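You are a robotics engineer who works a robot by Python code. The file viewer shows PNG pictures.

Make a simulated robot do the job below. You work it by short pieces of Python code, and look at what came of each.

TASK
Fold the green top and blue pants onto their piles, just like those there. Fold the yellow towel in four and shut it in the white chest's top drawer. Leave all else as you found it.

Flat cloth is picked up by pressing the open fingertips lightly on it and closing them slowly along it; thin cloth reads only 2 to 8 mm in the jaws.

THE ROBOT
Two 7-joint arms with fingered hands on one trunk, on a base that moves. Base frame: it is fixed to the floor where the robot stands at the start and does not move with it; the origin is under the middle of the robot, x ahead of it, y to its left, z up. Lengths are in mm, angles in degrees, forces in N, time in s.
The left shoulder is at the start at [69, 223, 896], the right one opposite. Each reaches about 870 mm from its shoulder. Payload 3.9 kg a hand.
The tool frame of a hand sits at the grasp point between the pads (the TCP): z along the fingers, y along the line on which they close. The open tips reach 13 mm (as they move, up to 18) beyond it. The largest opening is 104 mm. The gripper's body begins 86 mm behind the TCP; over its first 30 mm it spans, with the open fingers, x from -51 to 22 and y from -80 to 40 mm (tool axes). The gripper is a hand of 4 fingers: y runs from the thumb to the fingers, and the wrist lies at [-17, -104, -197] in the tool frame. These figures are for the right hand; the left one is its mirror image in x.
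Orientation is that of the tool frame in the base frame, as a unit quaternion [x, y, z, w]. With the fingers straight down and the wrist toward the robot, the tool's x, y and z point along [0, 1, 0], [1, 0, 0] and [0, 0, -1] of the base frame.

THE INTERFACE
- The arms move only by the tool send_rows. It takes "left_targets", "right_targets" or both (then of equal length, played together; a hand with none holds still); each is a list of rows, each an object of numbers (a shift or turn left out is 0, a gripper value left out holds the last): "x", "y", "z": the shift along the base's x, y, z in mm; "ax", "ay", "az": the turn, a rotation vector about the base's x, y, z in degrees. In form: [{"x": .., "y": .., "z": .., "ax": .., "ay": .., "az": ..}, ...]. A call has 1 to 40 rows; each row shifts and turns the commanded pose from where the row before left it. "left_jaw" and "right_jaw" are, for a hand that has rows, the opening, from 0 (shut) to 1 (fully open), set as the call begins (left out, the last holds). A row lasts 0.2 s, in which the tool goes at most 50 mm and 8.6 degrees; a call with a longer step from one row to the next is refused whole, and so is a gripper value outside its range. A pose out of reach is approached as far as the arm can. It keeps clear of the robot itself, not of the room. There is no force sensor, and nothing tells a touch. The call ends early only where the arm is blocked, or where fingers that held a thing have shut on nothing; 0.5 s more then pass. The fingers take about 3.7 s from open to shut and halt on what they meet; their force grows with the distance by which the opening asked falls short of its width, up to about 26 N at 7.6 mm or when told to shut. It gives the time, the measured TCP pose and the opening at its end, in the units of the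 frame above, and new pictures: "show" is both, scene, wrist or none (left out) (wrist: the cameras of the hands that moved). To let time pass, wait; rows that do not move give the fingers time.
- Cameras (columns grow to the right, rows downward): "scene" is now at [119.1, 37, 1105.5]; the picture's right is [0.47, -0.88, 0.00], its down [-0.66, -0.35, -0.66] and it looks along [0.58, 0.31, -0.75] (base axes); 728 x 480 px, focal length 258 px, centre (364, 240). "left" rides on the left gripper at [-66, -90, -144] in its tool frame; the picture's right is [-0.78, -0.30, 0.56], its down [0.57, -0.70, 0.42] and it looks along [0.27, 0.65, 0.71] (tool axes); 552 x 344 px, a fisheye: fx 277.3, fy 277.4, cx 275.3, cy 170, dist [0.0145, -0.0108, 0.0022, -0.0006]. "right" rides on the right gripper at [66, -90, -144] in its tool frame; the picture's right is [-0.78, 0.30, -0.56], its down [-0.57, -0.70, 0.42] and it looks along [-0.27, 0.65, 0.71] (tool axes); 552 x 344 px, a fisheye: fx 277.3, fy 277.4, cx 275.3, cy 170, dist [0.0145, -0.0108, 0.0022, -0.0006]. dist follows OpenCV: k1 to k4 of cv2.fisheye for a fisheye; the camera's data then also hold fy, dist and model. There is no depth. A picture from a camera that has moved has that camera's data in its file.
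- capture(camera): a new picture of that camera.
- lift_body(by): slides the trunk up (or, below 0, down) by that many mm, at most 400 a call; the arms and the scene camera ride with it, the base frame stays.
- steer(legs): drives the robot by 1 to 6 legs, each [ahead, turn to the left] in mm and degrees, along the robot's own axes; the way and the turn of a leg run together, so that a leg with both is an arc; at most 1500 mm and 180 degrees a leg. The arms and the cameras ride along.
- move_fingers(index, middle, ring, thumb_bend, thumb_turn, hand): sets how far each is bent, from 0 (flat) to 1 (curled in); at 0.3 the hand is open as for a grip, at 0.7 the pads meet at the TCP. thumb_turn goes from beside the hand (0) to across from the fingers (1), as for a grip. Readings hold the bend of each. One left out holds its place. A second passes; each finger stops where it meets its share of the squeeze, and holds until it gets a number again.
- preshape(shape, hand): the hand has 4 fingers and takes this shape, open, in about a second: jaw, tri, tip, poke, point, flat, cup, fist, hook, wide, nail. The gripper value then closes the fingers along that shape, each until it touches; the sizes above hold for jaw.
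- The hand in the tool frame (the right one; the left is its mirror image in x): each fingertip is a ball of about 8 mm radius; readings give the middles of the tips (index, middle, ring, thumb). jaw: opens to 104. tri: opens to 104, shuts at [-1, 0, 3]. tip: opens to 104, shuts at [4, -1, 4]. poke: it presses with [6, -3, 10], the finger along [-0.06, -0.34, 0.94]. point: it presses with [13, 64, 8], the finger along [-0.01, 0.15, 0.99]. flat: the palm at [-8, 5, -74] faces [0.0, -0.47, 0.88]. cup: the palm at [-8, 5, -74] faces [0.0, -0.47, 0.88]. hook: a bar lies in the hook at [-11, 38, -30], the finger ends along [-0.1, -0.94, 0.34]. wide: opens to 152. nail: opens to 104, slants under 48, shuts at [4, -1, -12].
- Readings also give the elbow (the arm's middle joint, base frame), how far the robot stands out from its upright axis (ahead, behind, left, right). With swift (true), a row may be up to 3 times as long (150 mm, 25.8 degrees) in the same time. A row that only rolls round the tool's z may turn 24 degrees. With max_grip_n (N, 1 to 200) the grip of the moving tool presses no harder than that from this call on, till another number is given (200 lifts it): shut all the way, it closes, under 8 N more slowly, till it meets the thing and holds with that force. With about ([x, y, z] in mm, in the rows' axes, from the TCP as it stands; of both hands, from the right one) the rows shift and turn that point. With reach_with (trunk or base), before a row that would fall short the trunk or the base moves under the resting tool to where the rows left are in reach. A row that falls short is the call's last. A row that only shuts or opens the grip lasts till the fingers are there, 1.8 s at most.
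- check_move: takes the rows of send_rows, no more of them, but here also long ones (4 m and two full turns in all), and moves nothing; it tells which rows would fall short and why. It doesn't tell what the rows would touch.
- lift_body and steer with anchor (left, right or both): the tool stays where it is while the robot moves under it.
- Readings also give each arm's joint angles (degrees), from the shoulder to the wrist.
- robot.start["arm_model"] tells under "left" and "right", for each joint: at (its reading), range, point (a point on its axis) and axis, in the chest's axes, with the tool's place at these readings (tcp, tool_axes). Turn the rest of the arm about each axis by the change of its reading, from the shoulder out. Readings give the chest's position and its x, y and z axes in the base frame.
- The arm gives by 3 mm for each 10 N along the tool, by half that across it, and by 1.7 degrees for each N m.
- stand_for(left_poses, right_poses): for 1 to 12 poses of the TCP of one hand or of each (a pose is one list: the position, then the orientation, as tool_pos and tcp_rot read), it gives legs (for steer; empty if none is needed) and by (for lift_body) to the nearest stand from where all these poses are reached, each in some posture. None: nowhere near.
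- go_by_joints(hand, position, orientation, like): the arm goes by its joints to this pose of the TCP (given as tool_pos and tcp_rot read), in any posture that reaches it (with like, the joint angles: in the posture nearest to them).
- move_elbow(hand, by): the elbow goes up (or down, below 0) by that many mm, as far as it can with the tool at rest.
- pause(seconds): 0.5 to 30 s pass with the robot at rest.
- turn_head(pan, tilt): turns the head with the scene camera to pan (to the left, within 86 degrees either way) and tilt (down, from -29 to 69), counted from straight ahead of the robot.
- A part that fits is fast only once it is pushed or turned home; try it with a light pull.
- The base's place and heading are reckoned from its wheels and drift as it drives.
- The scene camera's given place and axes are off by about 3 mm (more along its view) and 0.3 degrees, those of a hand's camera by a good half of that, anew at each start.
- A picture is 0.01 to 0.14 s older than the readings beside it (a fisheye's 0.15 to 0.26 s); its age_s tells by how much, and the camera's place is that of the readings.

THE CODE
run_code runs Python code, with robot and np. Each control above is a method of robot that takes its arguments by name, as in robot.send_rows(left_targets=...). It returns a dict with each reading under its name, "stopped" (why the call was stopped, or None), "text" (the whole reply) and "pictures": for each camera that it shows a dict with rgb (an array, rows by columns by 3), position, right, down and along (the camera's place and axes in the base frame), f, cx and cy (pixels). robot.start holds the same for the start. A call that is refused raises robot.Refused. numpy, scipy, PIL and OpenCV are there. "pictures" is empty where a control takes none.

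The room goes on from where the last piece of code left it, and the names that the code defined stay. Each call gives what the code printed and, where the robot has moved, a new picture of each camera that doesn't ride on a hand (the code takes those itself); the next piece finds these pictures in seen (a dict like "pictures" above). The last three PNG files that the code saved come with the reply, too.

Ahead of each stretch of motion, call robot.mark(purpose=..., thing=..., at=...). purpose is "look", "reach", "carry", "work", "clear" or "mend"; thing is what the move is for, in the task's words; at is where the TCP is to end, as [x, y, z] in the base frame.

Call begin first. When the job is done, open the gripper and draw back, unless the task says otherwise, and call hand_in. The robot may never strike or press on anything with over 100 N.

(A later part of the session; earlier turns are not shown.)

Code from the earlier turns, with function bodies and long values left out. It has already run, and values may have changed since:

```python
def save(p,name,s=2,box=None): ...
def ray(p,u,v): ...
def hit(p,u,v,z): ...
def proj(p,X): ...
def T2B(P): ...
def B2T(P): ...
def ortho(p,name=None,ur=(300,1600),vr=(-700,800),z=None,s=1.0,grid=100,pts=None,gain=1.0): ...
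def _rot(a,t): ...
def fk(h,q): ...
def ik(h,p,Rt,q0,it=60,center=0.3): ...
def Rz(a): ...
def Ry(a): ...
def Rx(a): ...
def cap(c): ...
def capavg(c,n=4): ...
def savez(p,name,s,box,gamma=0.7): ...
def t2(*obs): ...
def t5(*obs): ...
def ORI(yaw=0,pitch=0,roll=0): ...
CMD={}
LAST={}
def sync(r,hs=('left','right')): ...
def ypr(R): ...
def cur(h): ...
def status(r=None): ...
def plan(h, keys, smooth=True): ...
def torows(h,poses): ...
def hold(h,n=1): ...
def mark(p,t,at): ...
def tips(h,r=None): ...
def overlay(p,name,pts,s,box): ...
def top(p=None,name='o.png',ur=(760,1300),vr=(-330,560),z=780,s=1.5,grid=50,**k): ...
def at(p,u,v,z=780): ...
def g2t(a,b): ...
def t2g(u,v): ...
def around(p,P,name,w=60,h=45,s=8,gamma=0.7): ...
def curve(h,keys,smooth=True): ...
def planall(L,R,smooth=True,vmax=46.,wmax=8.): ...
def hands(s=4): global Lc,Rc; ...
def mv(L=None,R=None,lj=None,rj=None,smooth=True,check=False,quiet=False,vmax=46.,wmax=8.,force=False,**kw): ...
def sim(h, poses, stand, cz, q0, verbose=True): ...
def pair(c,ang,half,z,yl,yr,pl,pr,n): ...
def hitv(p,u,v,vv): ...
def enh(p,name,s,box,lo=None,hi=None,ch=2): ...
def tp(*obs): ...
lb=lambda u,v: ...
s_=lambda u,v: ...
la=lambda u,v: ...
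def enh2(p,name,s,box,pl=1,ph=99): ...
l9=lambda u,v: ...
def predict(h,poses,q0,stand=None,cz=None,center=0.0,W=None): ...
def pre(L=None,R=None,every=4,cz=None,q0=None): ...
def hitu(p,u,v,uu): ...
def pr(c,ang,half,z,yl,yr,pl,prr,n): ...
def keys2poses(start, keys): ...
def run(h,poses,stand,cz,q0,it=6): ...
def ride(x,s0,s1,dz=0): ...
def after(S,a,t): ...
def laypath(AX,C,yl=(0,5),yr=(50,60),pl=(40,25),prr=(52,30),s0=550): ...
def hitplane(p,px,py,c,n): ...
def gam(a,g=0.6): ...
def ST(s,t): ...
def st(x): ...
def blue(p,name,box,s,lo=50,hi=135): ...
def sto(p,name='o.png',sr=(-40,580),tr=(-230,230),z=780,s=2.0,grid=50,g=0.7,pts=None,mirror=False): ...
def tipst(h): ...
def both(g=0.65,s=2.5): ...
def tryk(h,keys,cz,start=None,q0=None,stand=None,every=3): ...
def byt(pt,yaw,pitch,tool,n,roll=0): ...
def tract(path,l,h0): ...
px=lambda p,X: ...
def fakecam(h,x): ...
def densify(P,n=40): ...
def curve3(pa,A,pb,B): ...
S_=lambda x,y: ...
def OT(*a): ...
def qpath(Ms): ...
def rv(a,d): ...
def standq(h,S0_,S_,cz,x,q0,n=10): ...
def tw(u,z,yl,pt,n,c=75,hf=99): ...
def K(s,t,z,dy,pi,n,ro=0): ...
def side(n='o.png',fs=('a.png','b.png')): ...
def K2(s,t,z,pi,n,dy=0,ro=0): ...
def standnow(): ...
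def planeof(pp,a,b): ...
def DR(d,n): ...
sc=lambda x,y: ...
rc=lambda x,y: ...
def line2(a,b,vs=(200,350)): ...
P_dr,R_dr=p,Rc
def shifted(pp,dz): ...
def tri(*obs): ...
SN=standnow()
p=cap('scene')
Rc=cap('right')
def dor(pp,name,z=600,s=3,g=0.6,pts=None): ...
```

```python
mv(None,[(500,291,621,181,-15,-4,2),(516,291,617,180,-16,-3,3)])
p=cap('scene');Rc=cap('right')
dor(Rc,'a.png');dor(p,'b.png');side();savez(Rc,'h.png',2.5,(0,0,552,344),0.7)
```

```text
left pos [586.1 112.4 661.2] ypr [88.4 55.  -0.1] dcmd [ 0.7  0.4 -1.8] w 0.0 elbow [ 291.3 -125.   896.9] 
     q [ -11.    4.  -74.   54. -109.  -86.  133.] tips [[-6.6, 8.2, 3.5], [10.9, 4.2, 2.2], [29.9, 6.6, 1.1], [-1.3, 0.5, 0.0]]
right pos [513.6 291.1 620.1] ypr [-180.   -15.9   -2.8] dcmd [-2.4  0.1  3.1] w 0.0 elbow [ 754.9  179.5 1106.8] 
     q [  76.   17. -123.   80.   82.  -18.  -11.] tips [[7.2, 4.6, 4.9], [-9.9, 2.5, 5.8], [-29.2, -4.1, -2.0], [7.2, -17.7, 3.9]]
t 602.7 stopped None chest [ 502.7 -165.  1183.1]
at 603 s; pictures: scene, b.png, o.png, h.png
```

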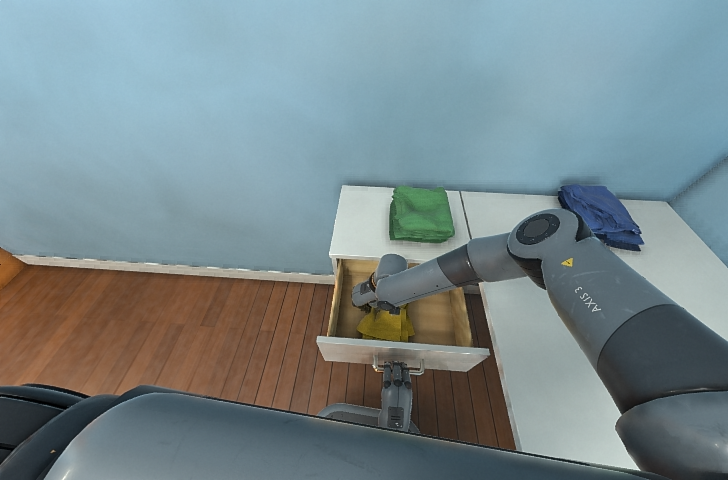

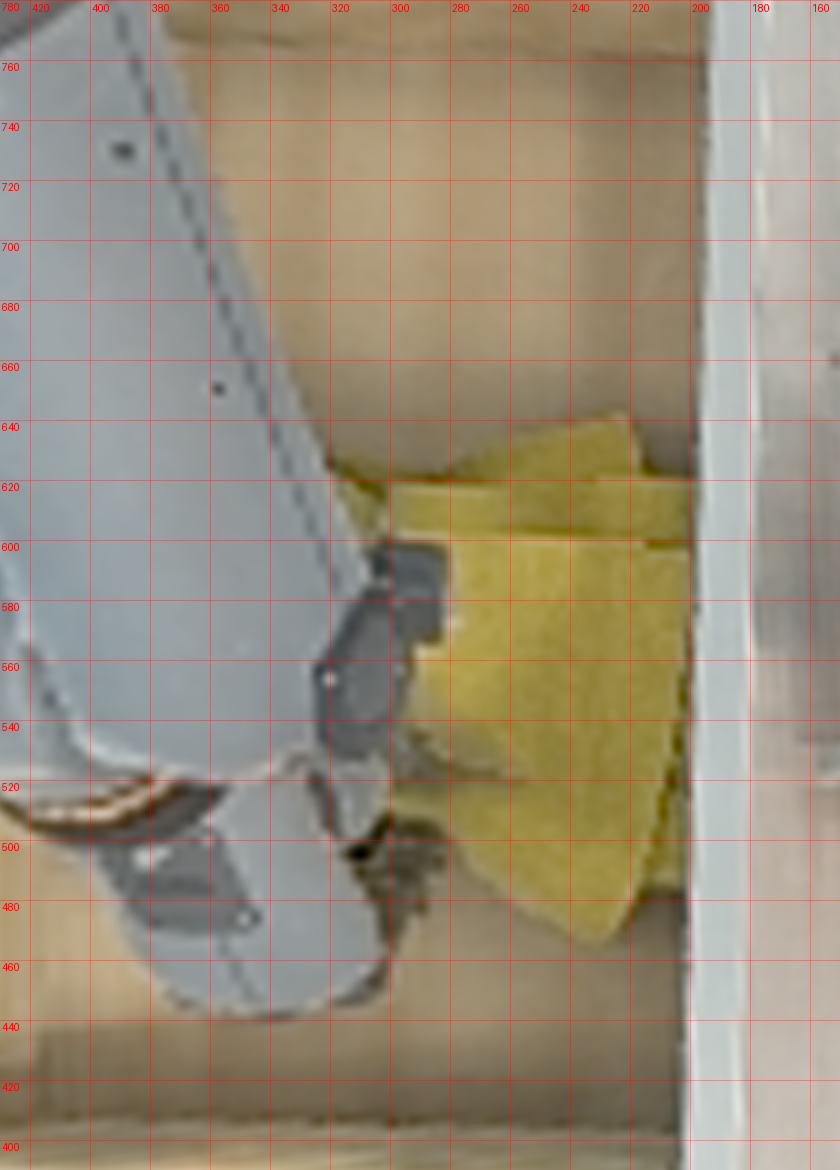

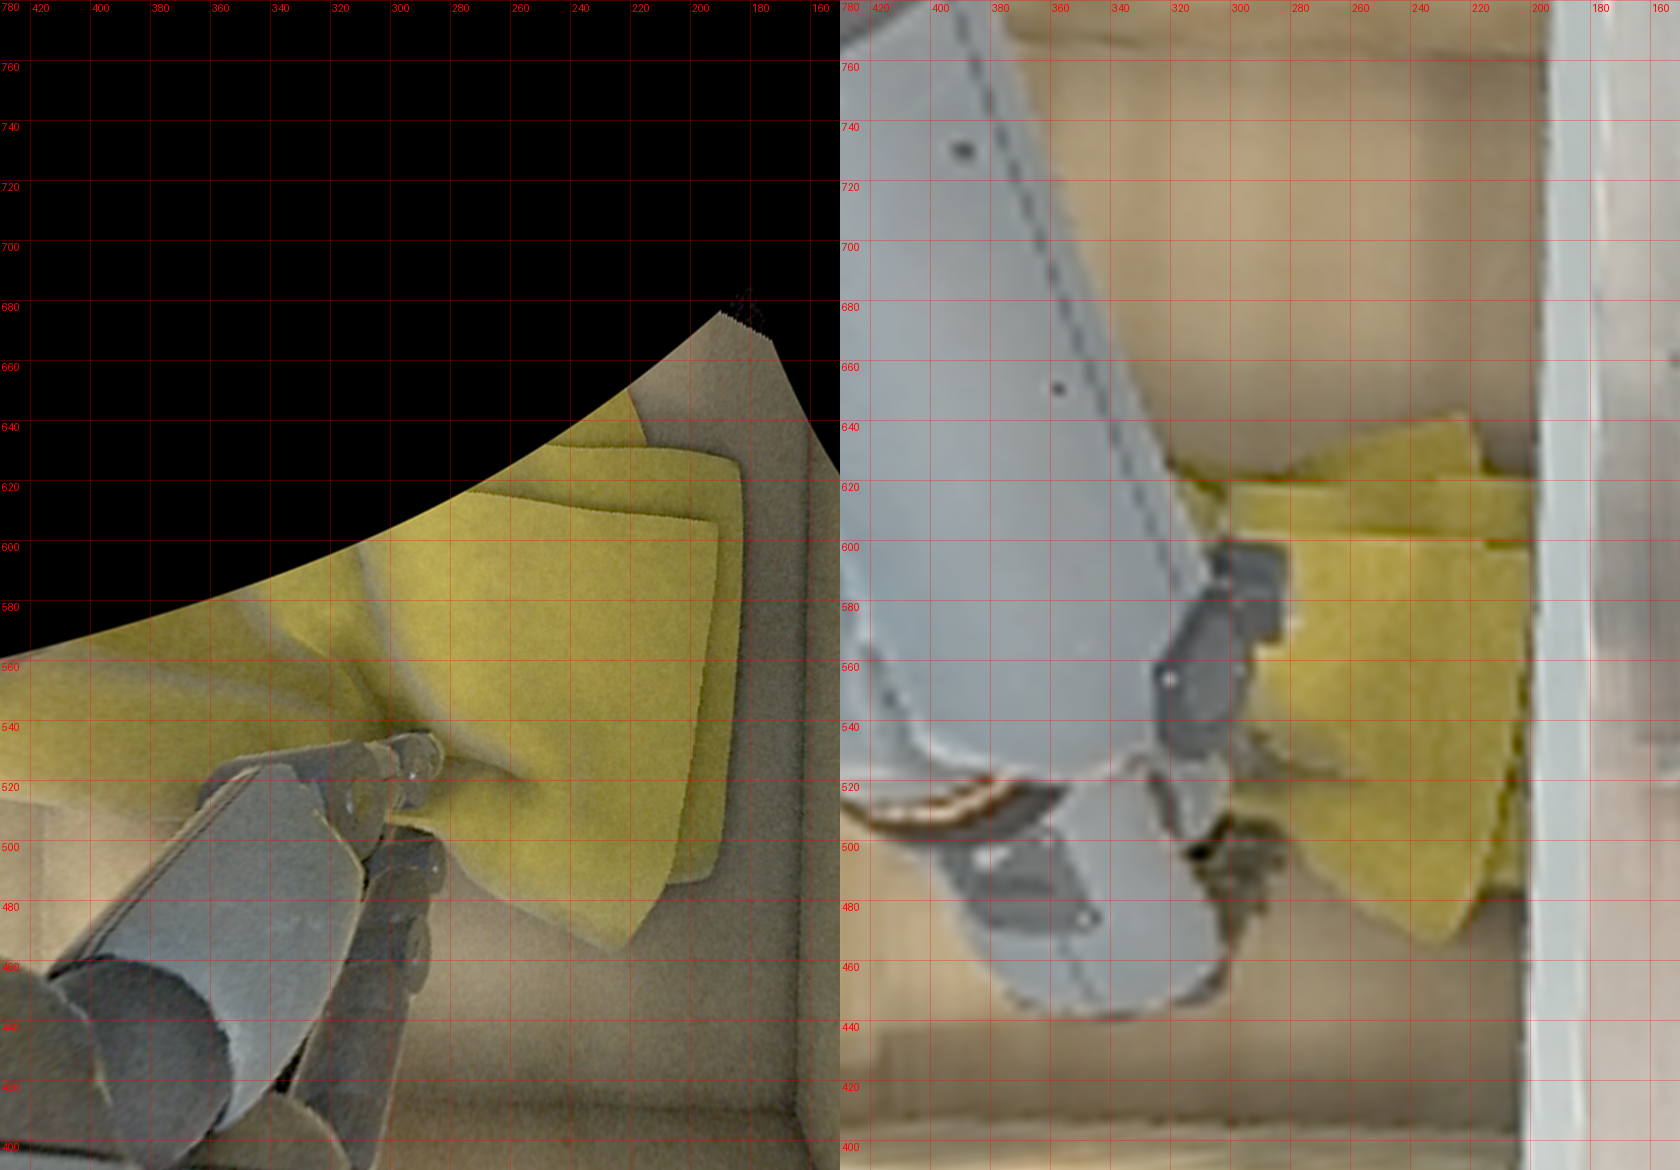

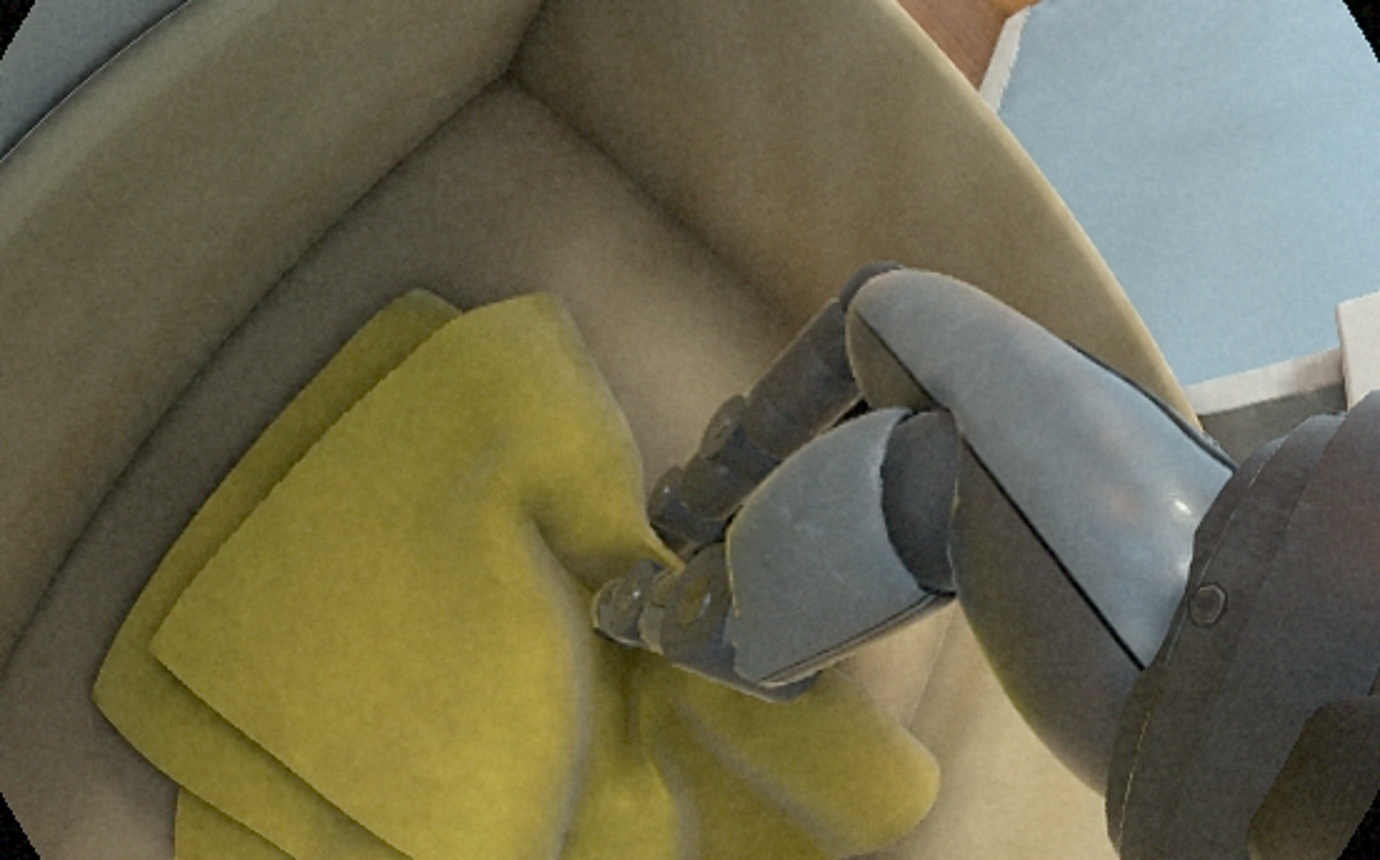

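```python
mark('clear','yellow towel',(690,270,780))
mv(None,[(502,291,624,180,-10,-3,5),(500,290,632,180,-6,-3,2),(515,284,690,180,-6,-2,3),(690,262,775,180,-10,0,6)],rj=0.42)
p=capavg('scene',3);Rc=capavg('right',3)
dor(Rc,'a.png',z=608);dor(p,'b.png',z=608);side();savez(Rc,'h.png',2.5,(0,0,552,344),0.7);savez(p,'s.png',6,(320,220,500,370),0.8)
```

```text
left pos [586.1 112.5 661. ] ypr [88.4 55.  -0.1] dcmd [ 0.7  0.5 -2. ] w 0.0 elbow [ 292.2 -127.8  896.9] 
     q [ -12.    4.  -72.   54. -111.  -85.  134.] tips [[-6.6, 8.2, 3.5], [10.9, 4.2, 2.2], [29.9, 6.6, 1.1], [-1.3, 0.5, 0.0]]
right pos [689.5 261.8 775.2] ypr [-179.8   -9.8    0.2] dcmd [-0.5 -0.2  0.2] w 44.6 elbow [ 941.9   99.1 1229.1] 
     q [  85.   65. -115.  117.  104.  -28.  -45.] tips [[9.9, 29.7, 4.4], [-11.2, 28.9, 5.0], [-32.4, 29.6, 1.8], [0.3, -31.8, 3.5]]
t 606.7 stopped None chest [ 502.3 -164.3 1183.5]
at 607 s; pictures: scene, o.png, h.png, s.png
```

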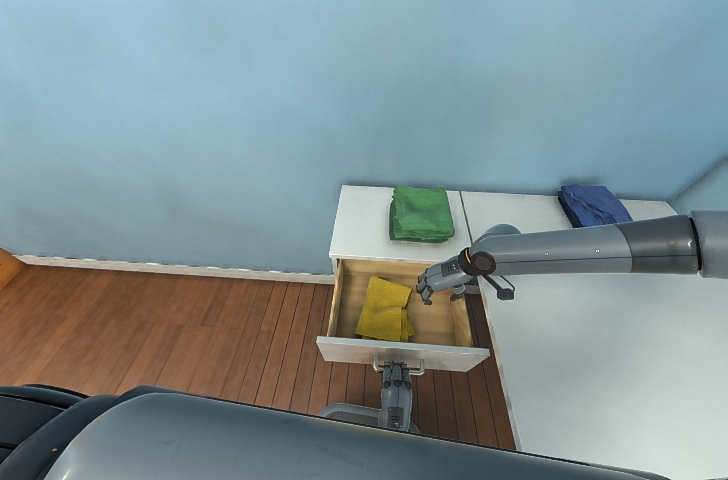

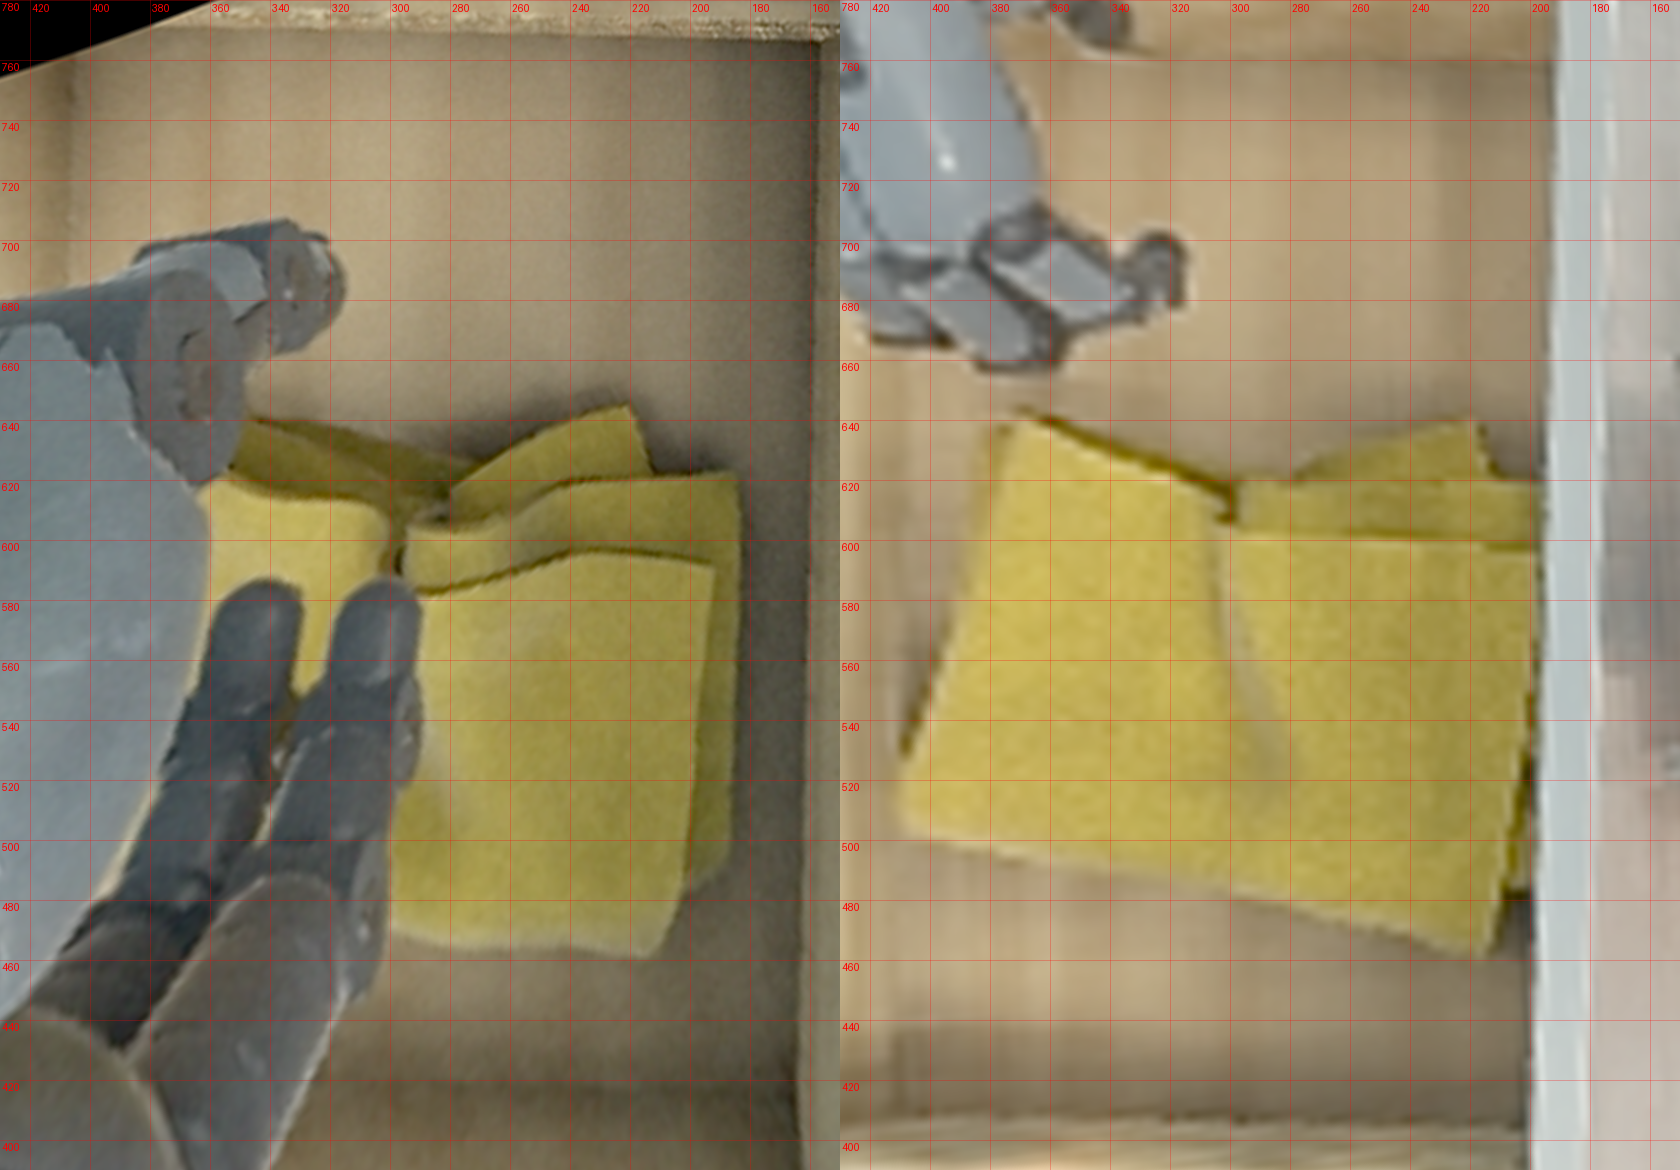

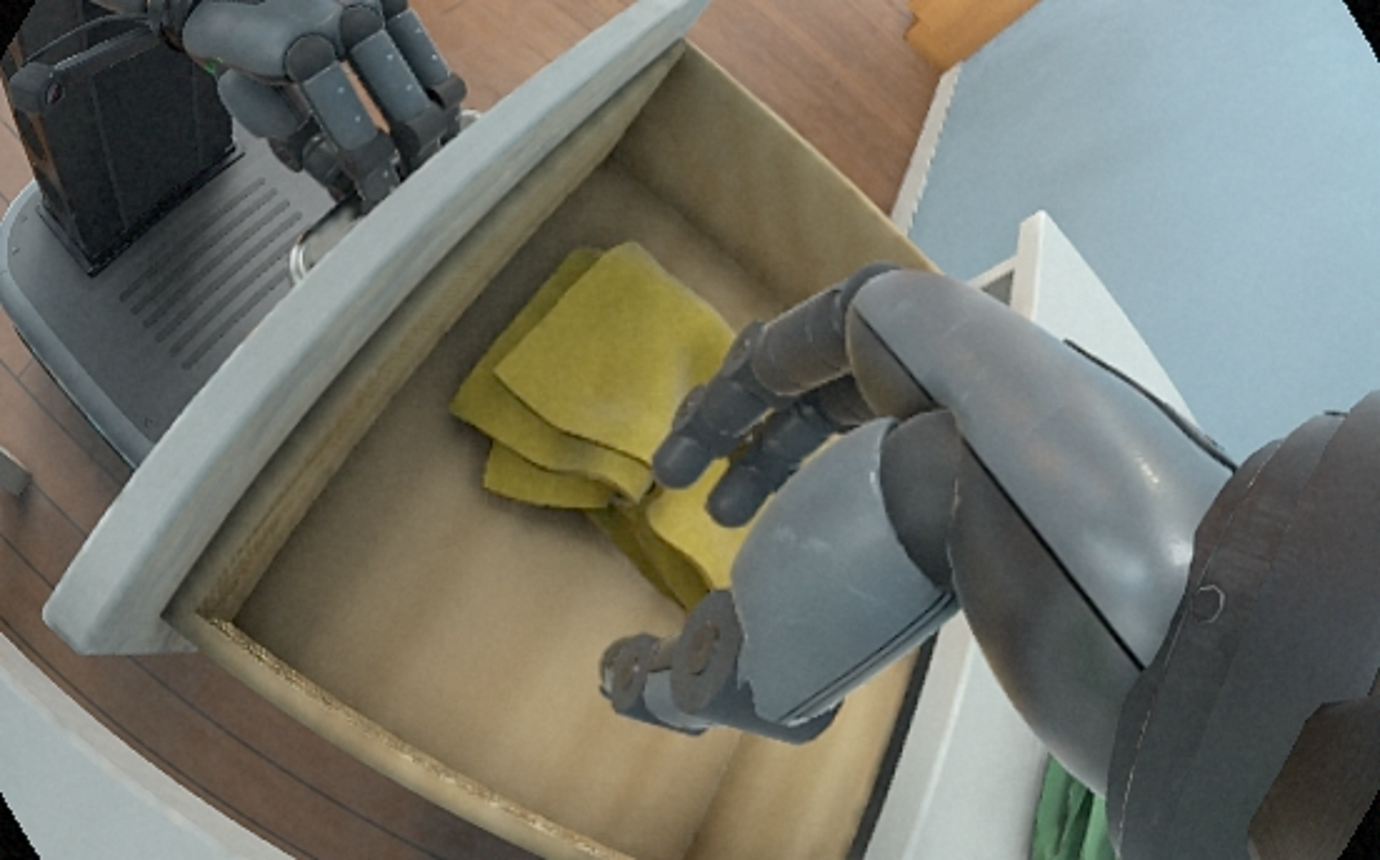

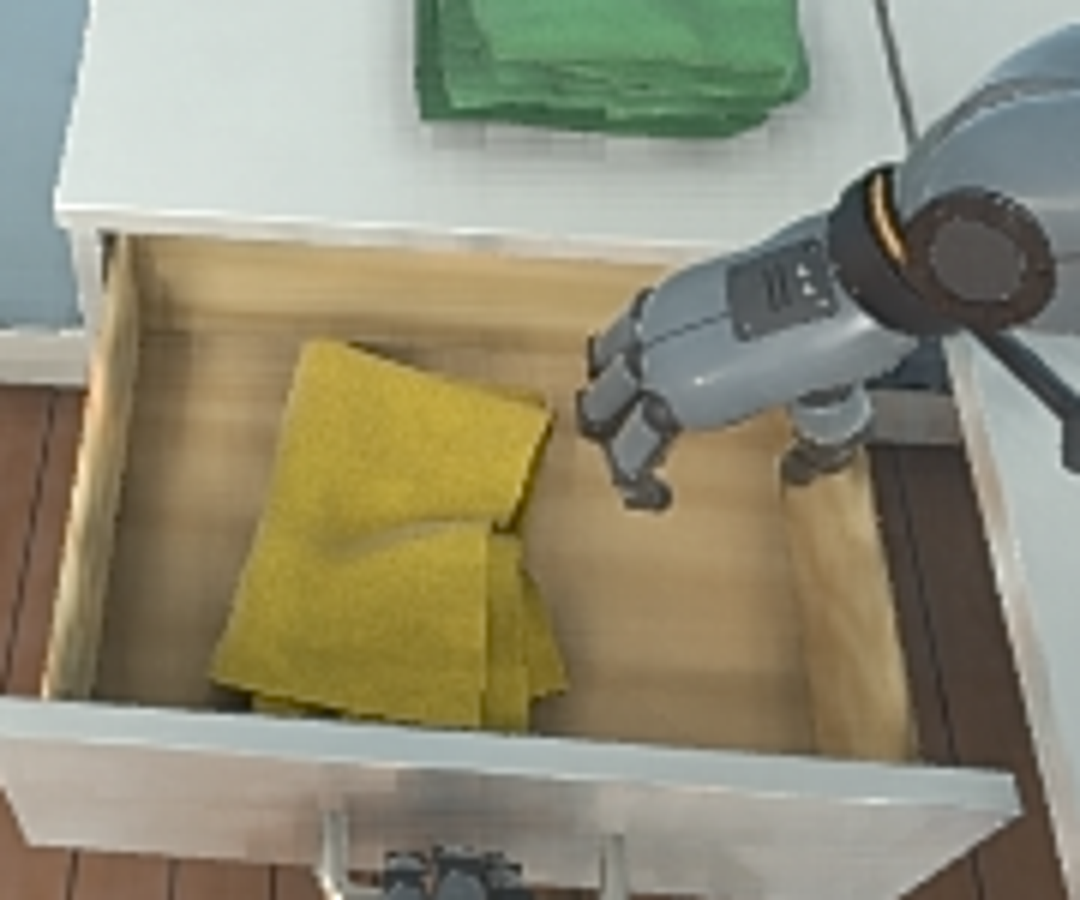

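```python
P_in,R_in=p,Rc
mark('mend','yellow towel',(631,233,606))
r=robot.preshape(shape='poke',hand='right');LAST.update({k:v for k,v in r.items() if k not in('pictures','text')});print(r['right_fingertips'])
TIP=np.array(r['right_fingertips'][0])
def PK(u,v,z,n,yaw=88.5,pi=-28): return byt((u,v,z),yaw,pi,TIP,n)
R=[(665,252,745,135,-18,0,6),PK(634,236,660,6),PK(632,234,630,2)]
tryk('right',R+[PK(632,234,604,2),PK(603,186,604,4)],1183,stand=SN,every=3)
mv(None,R+[PK(632,234,604,2),PK(603,186,604,4)],check=True)
```

```text
[[6.9, 6.9, 4.9], [-10.9, -3.6, -40.4], [-30.3, -6.8, -46.7], [12.3, -0.3, -36.2]]
right 0 [686. 260. 770. 172. -11.   0.] q [  89.   63. -122.  119.   92.  -21.  -26.] e 0 elbow [ 934.  107. 1238.]
right 3 [673. 255. 755. 150. -15.   0.] q [  79.   63. -118.  121.   53.  -27.   26.] e 0 elbow [ 945.   99. 1203.]
right 6 [661. 249. 732. 127. -20.   0.] q [  69.   60. -110.  119.   42.  -40.   54.] e 0 elbow [ 943.   98. 1160.]
right 9 [649. 239. 693. 104. -25.   0.] q [  62.   53. -106.  113.   41.  -50.   76.] e 0 elbow [ 926.  103. 1117.]
right 12 [640. 231. 653.  88. -28.   0.] q [  56.   47. -104.  106.   42.  -53.   89.] e 0 elbow [ 910.  102. 1082.]
right 15 [639. 230. 612.  88. -28.   0.] q [  53.   43. -105.   98.   39.  -49.   89.] e 0 elbow [ 894.  100. 1057.]
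right 18 [617. 194. 612.  88. -28.   0.] q [  51.   42. -106.  102.   34.  -53.   94.] e 0 elbow [ 894.   93. 1046.]
right 19 [610. 182. 612.  88. -28.   0.] q [  50.   42. -106.  104.   32.  -54.   96.] e 0 elbow [ 893.   91. 1043.]
rows 21 | every row is in reach
at 608 s; pictures: scene
```

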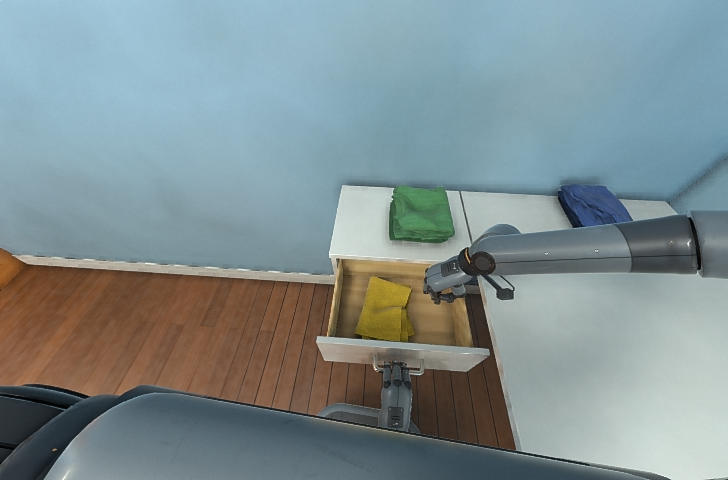

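```python
mv(None,R)
print(B2T(tips('right')[0]))
p=capavg('scene',2);Rc=capavg('right',3)
dor(Rc,'a.png',z=600,pts=[B2T(tips('right')[0])]);dor(R_in,'b.png',z=600,pts=[B2T(tips('right')[0])]);side();savez(Rc,'h.png',2.5,(0,0,552,344),0.6)
```

```text
left pos [585.8 113.4 660.8] ypr [88.4 55.  -0.1] dcmd [ 0.4  1.4 -2.2] w 0.0 elbow [ 292.2 -127.8  896.9] 
     q [ -12.    4.  -72.   54. -111.  -85.  134.] tips [[-6.6, 8.2, 3.5], [10.9, 4.2, 2.2], [29.7, 6.3, 0.4], [0.1, 0.0, 0.1]]
right pos [638.1 229.9 637.8] ypr [ 88.5 -28.1  -0. ] dcmd [-0.7 -0.1  0.2] w 0.0 elbow [ 903.3  102.5 1074. ] 
     q [  55.   46. -105.  103.   41.  -52.   89.] tips [[6.9, 1.4, 4.2], [-10.7, -3.3, -44.7], [-29.8, -7.1, -53.9], [6.4, -3.7, -39.9]]
t 611.8 stopped None chest [ 502.8 -164.4 1183.5]
[631.2 229.4 633.4]
at 612 s; pictures: scene, b.png, o.png, h.png
```

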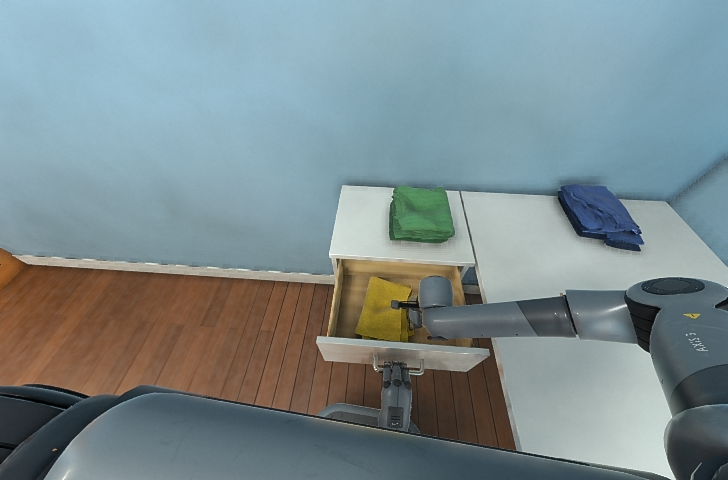

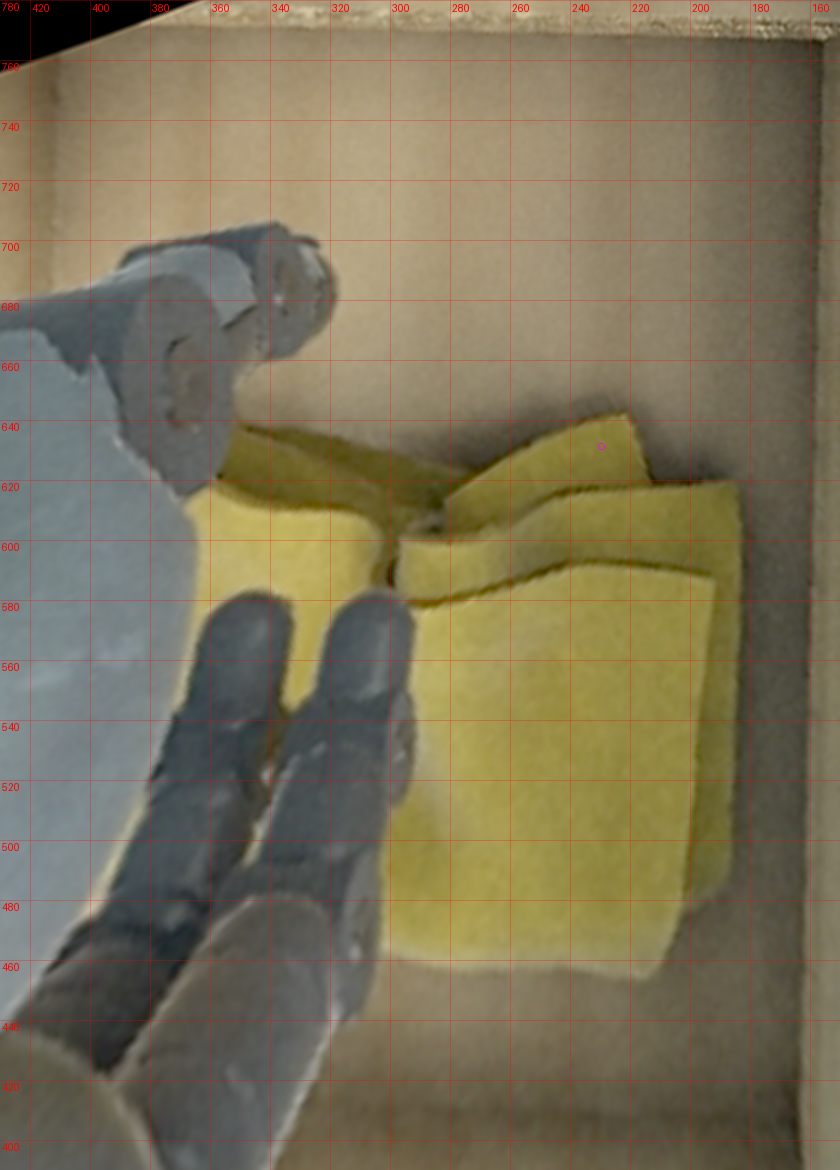

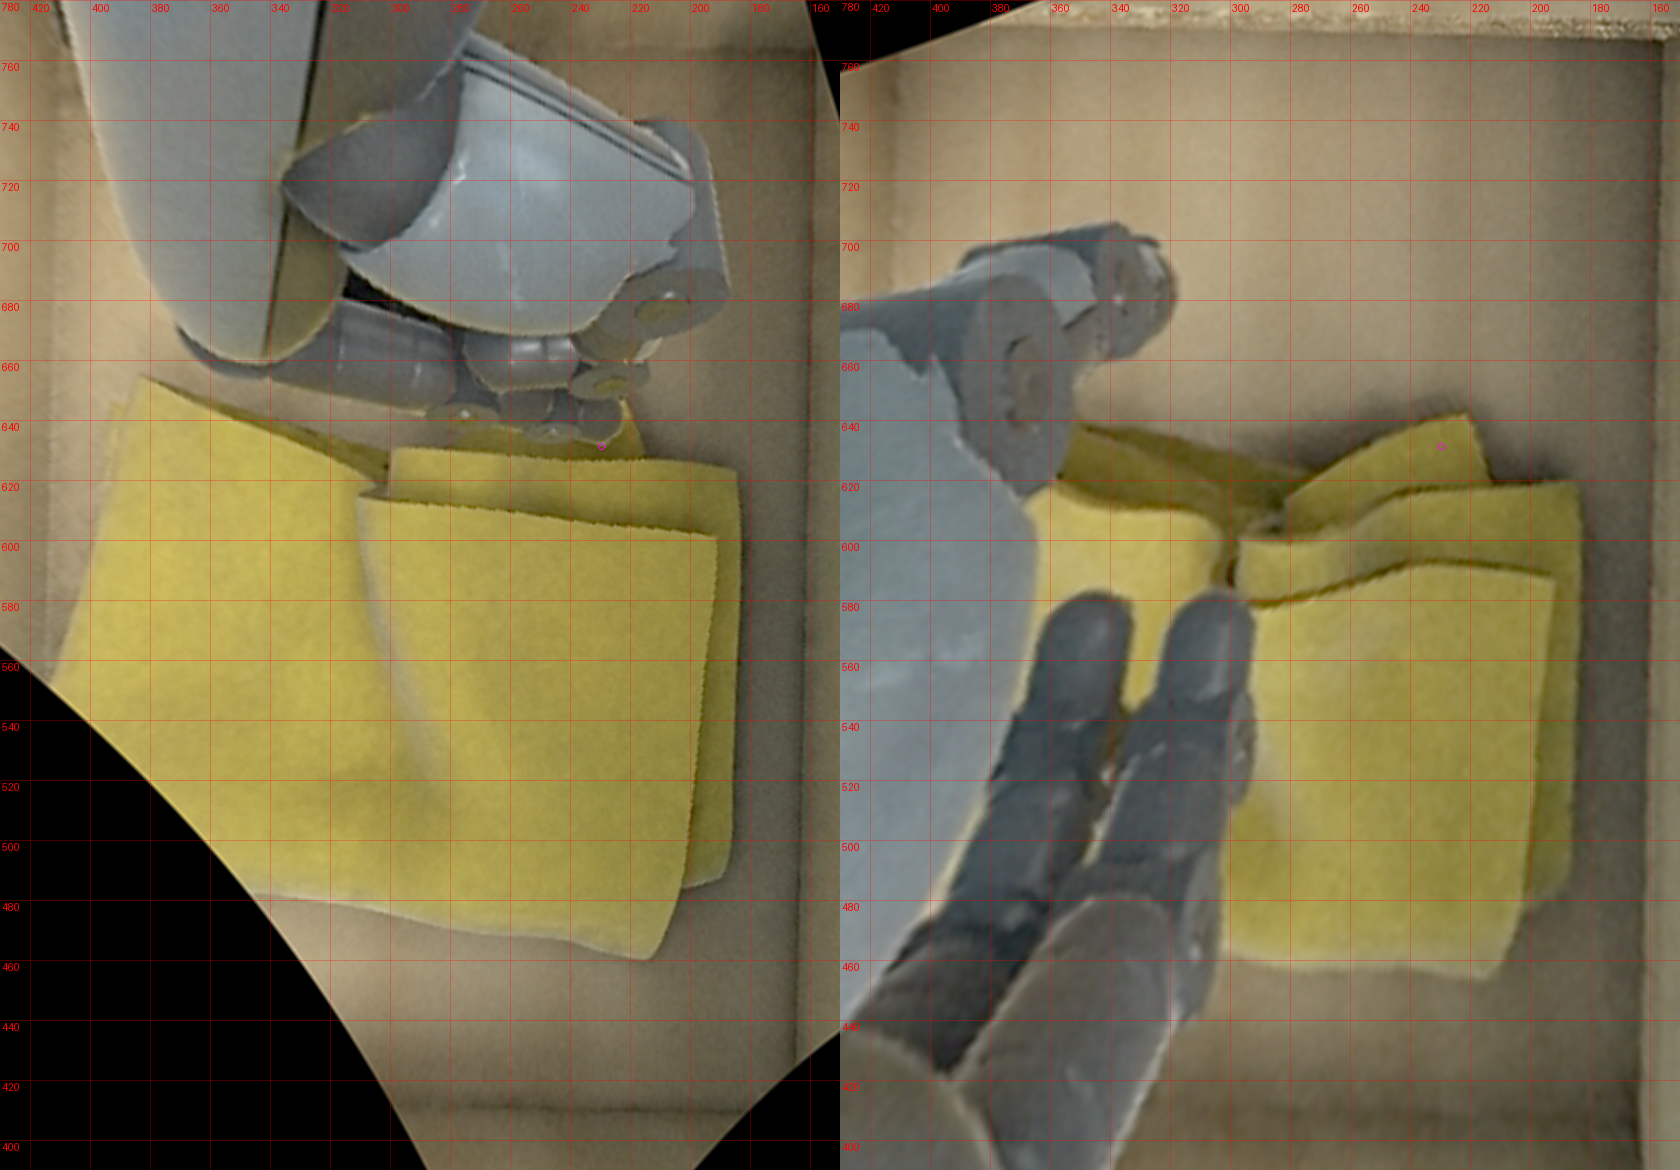

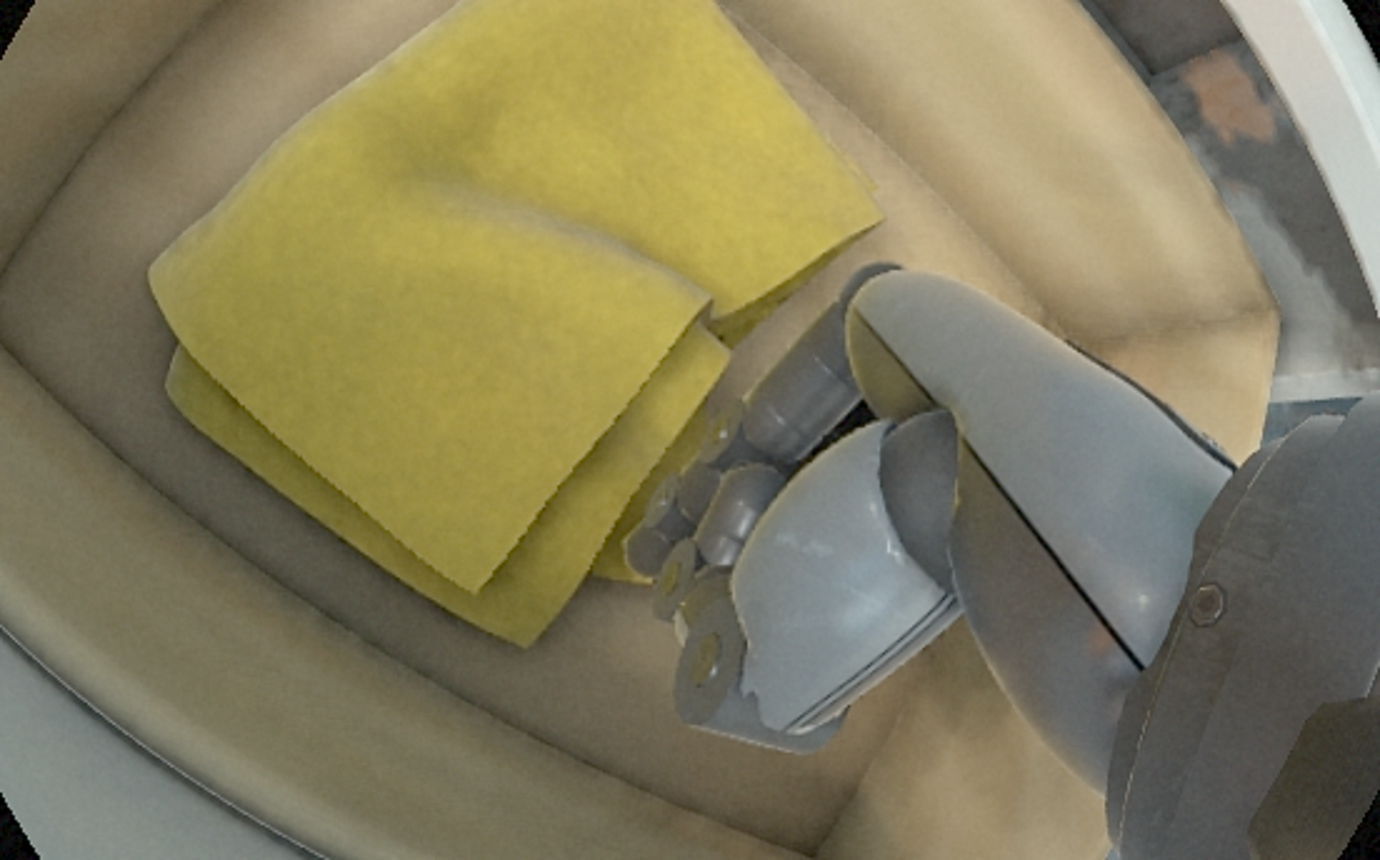

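```python
TIP=np.array(LAST['right_fingertips'][0])
for z,n in ((610,2),(606,1),(602,1),(598,1)):
    mv(None,[PK(633.5,231,z,n)],quiet=True)
    e=B2T(np.array(LAST['right_tool_pos'])-CMD['right'][0]);print(z,e,B2T(tips('right')[0]),LAST['right_fingertips'][0])
    if e[2]>1.4 or B2T(tips('right')[0])[2]-z>1.6: break
zc=z
Rc=capavg('right',2);savez(Rc,'h.png',5,(160,110,360,290),0.6)
```

```text
610 [ 0.1  0.1 -0.4] [633.6 231.1 609.6] [6.9, 1.4, 4.2]
606 [-0.9 -0.   0.8] [632.4 229.9 608.6] [7.1, -0.4, 3.2]
at 614 s; pictures: scene, h.png
```

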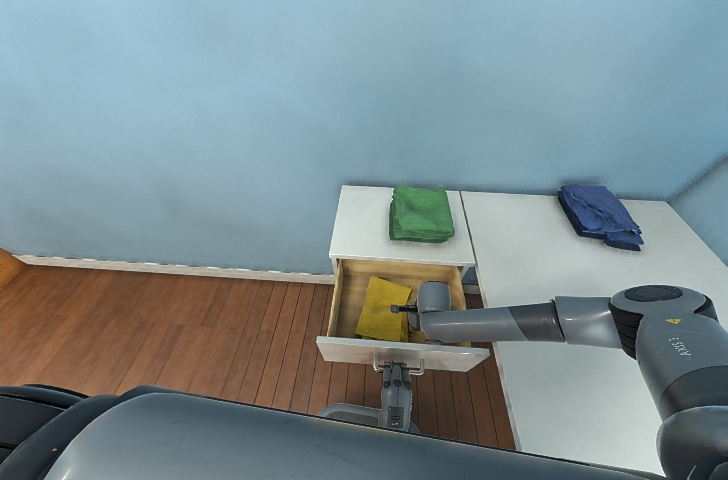

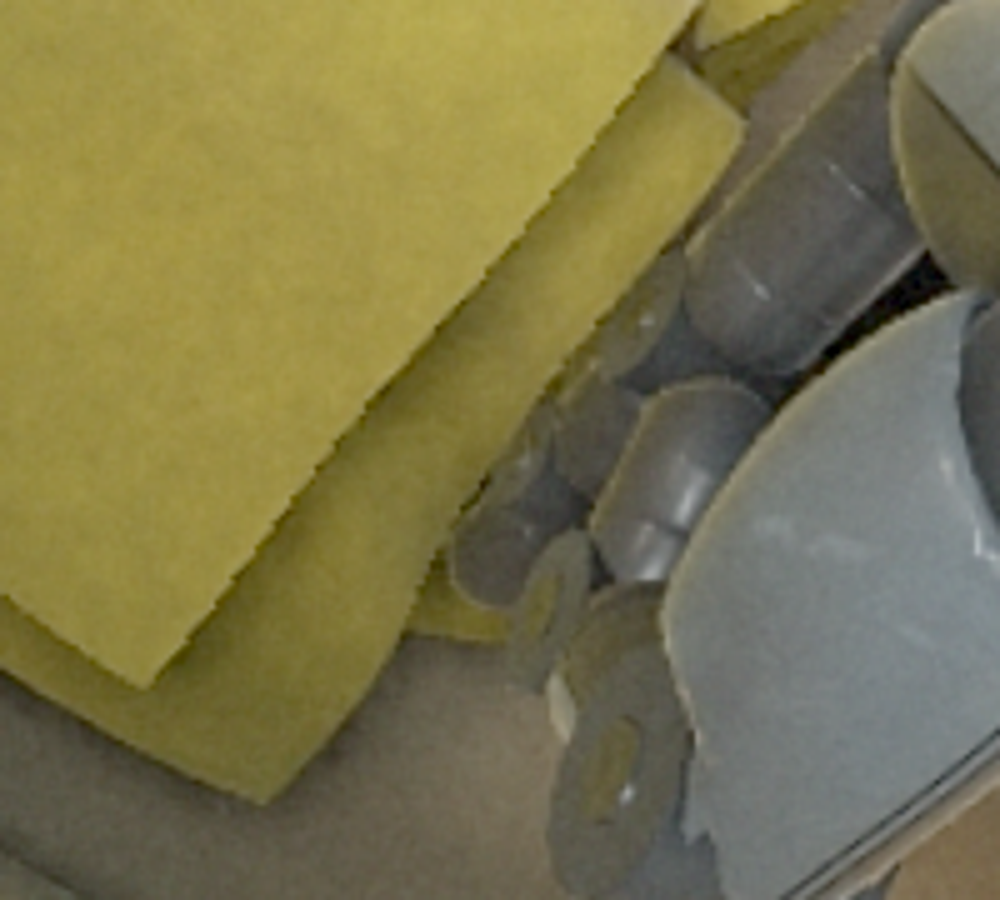

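```python
R=[PK(624,208,605,3,yaw=76),PK(607,186,605,3,yaw=64)]
mark('mend','yellow towel',R[-1])
mv(None,R)
print(B2T(tips('right')[0]))
p=capavg('scene',2);Rc=capavg('right',3)
dor(Rc,'a.png',z=608,pts=[B2T(tips('right')[0])]);dor(p,'b.png',z=608);side();savez(Rc,'h.png',2.5,(0,0,552,344),0.6)
```

```text
left pos [585.9 113.3 660.8] ypr [88.4 55.  -0.1] dcmd [ 0.5  1.3 -2.2] w 0.0 elbow [ 291.2 -128.   896.2] 
     q [ -12.    4.  -72.   54. -111.  -85.  133.] tips [[-6.6, 8.2, 3.5], [10.9, 4.2, 2.2], [30.2, 6.0, 1.1], [0.1, 0.0, 0.1]]
right pos [613.4 183.8 610.4] ypr [ 63.9 -28.   -0.1] dcmd [-0.2  0.2  1. ] w 0.0 elbow [ 900.4   71.3 1027.1] 
     q [  44.   43. -101.  104.   31.  -61.  116.] tips [[7.0, -1.7, 2.9], [-10.7, -3.3, -44.7], [-29.8, -7.1, -53.9], [6.4, -3.7, -39.9]]
t 615.2 stopped None chest [ 502.8 -164.4 1181.9]
[605.8 184.3 608.6]
at 615 s; pictures: scene, b.png, o.png, h.png
```

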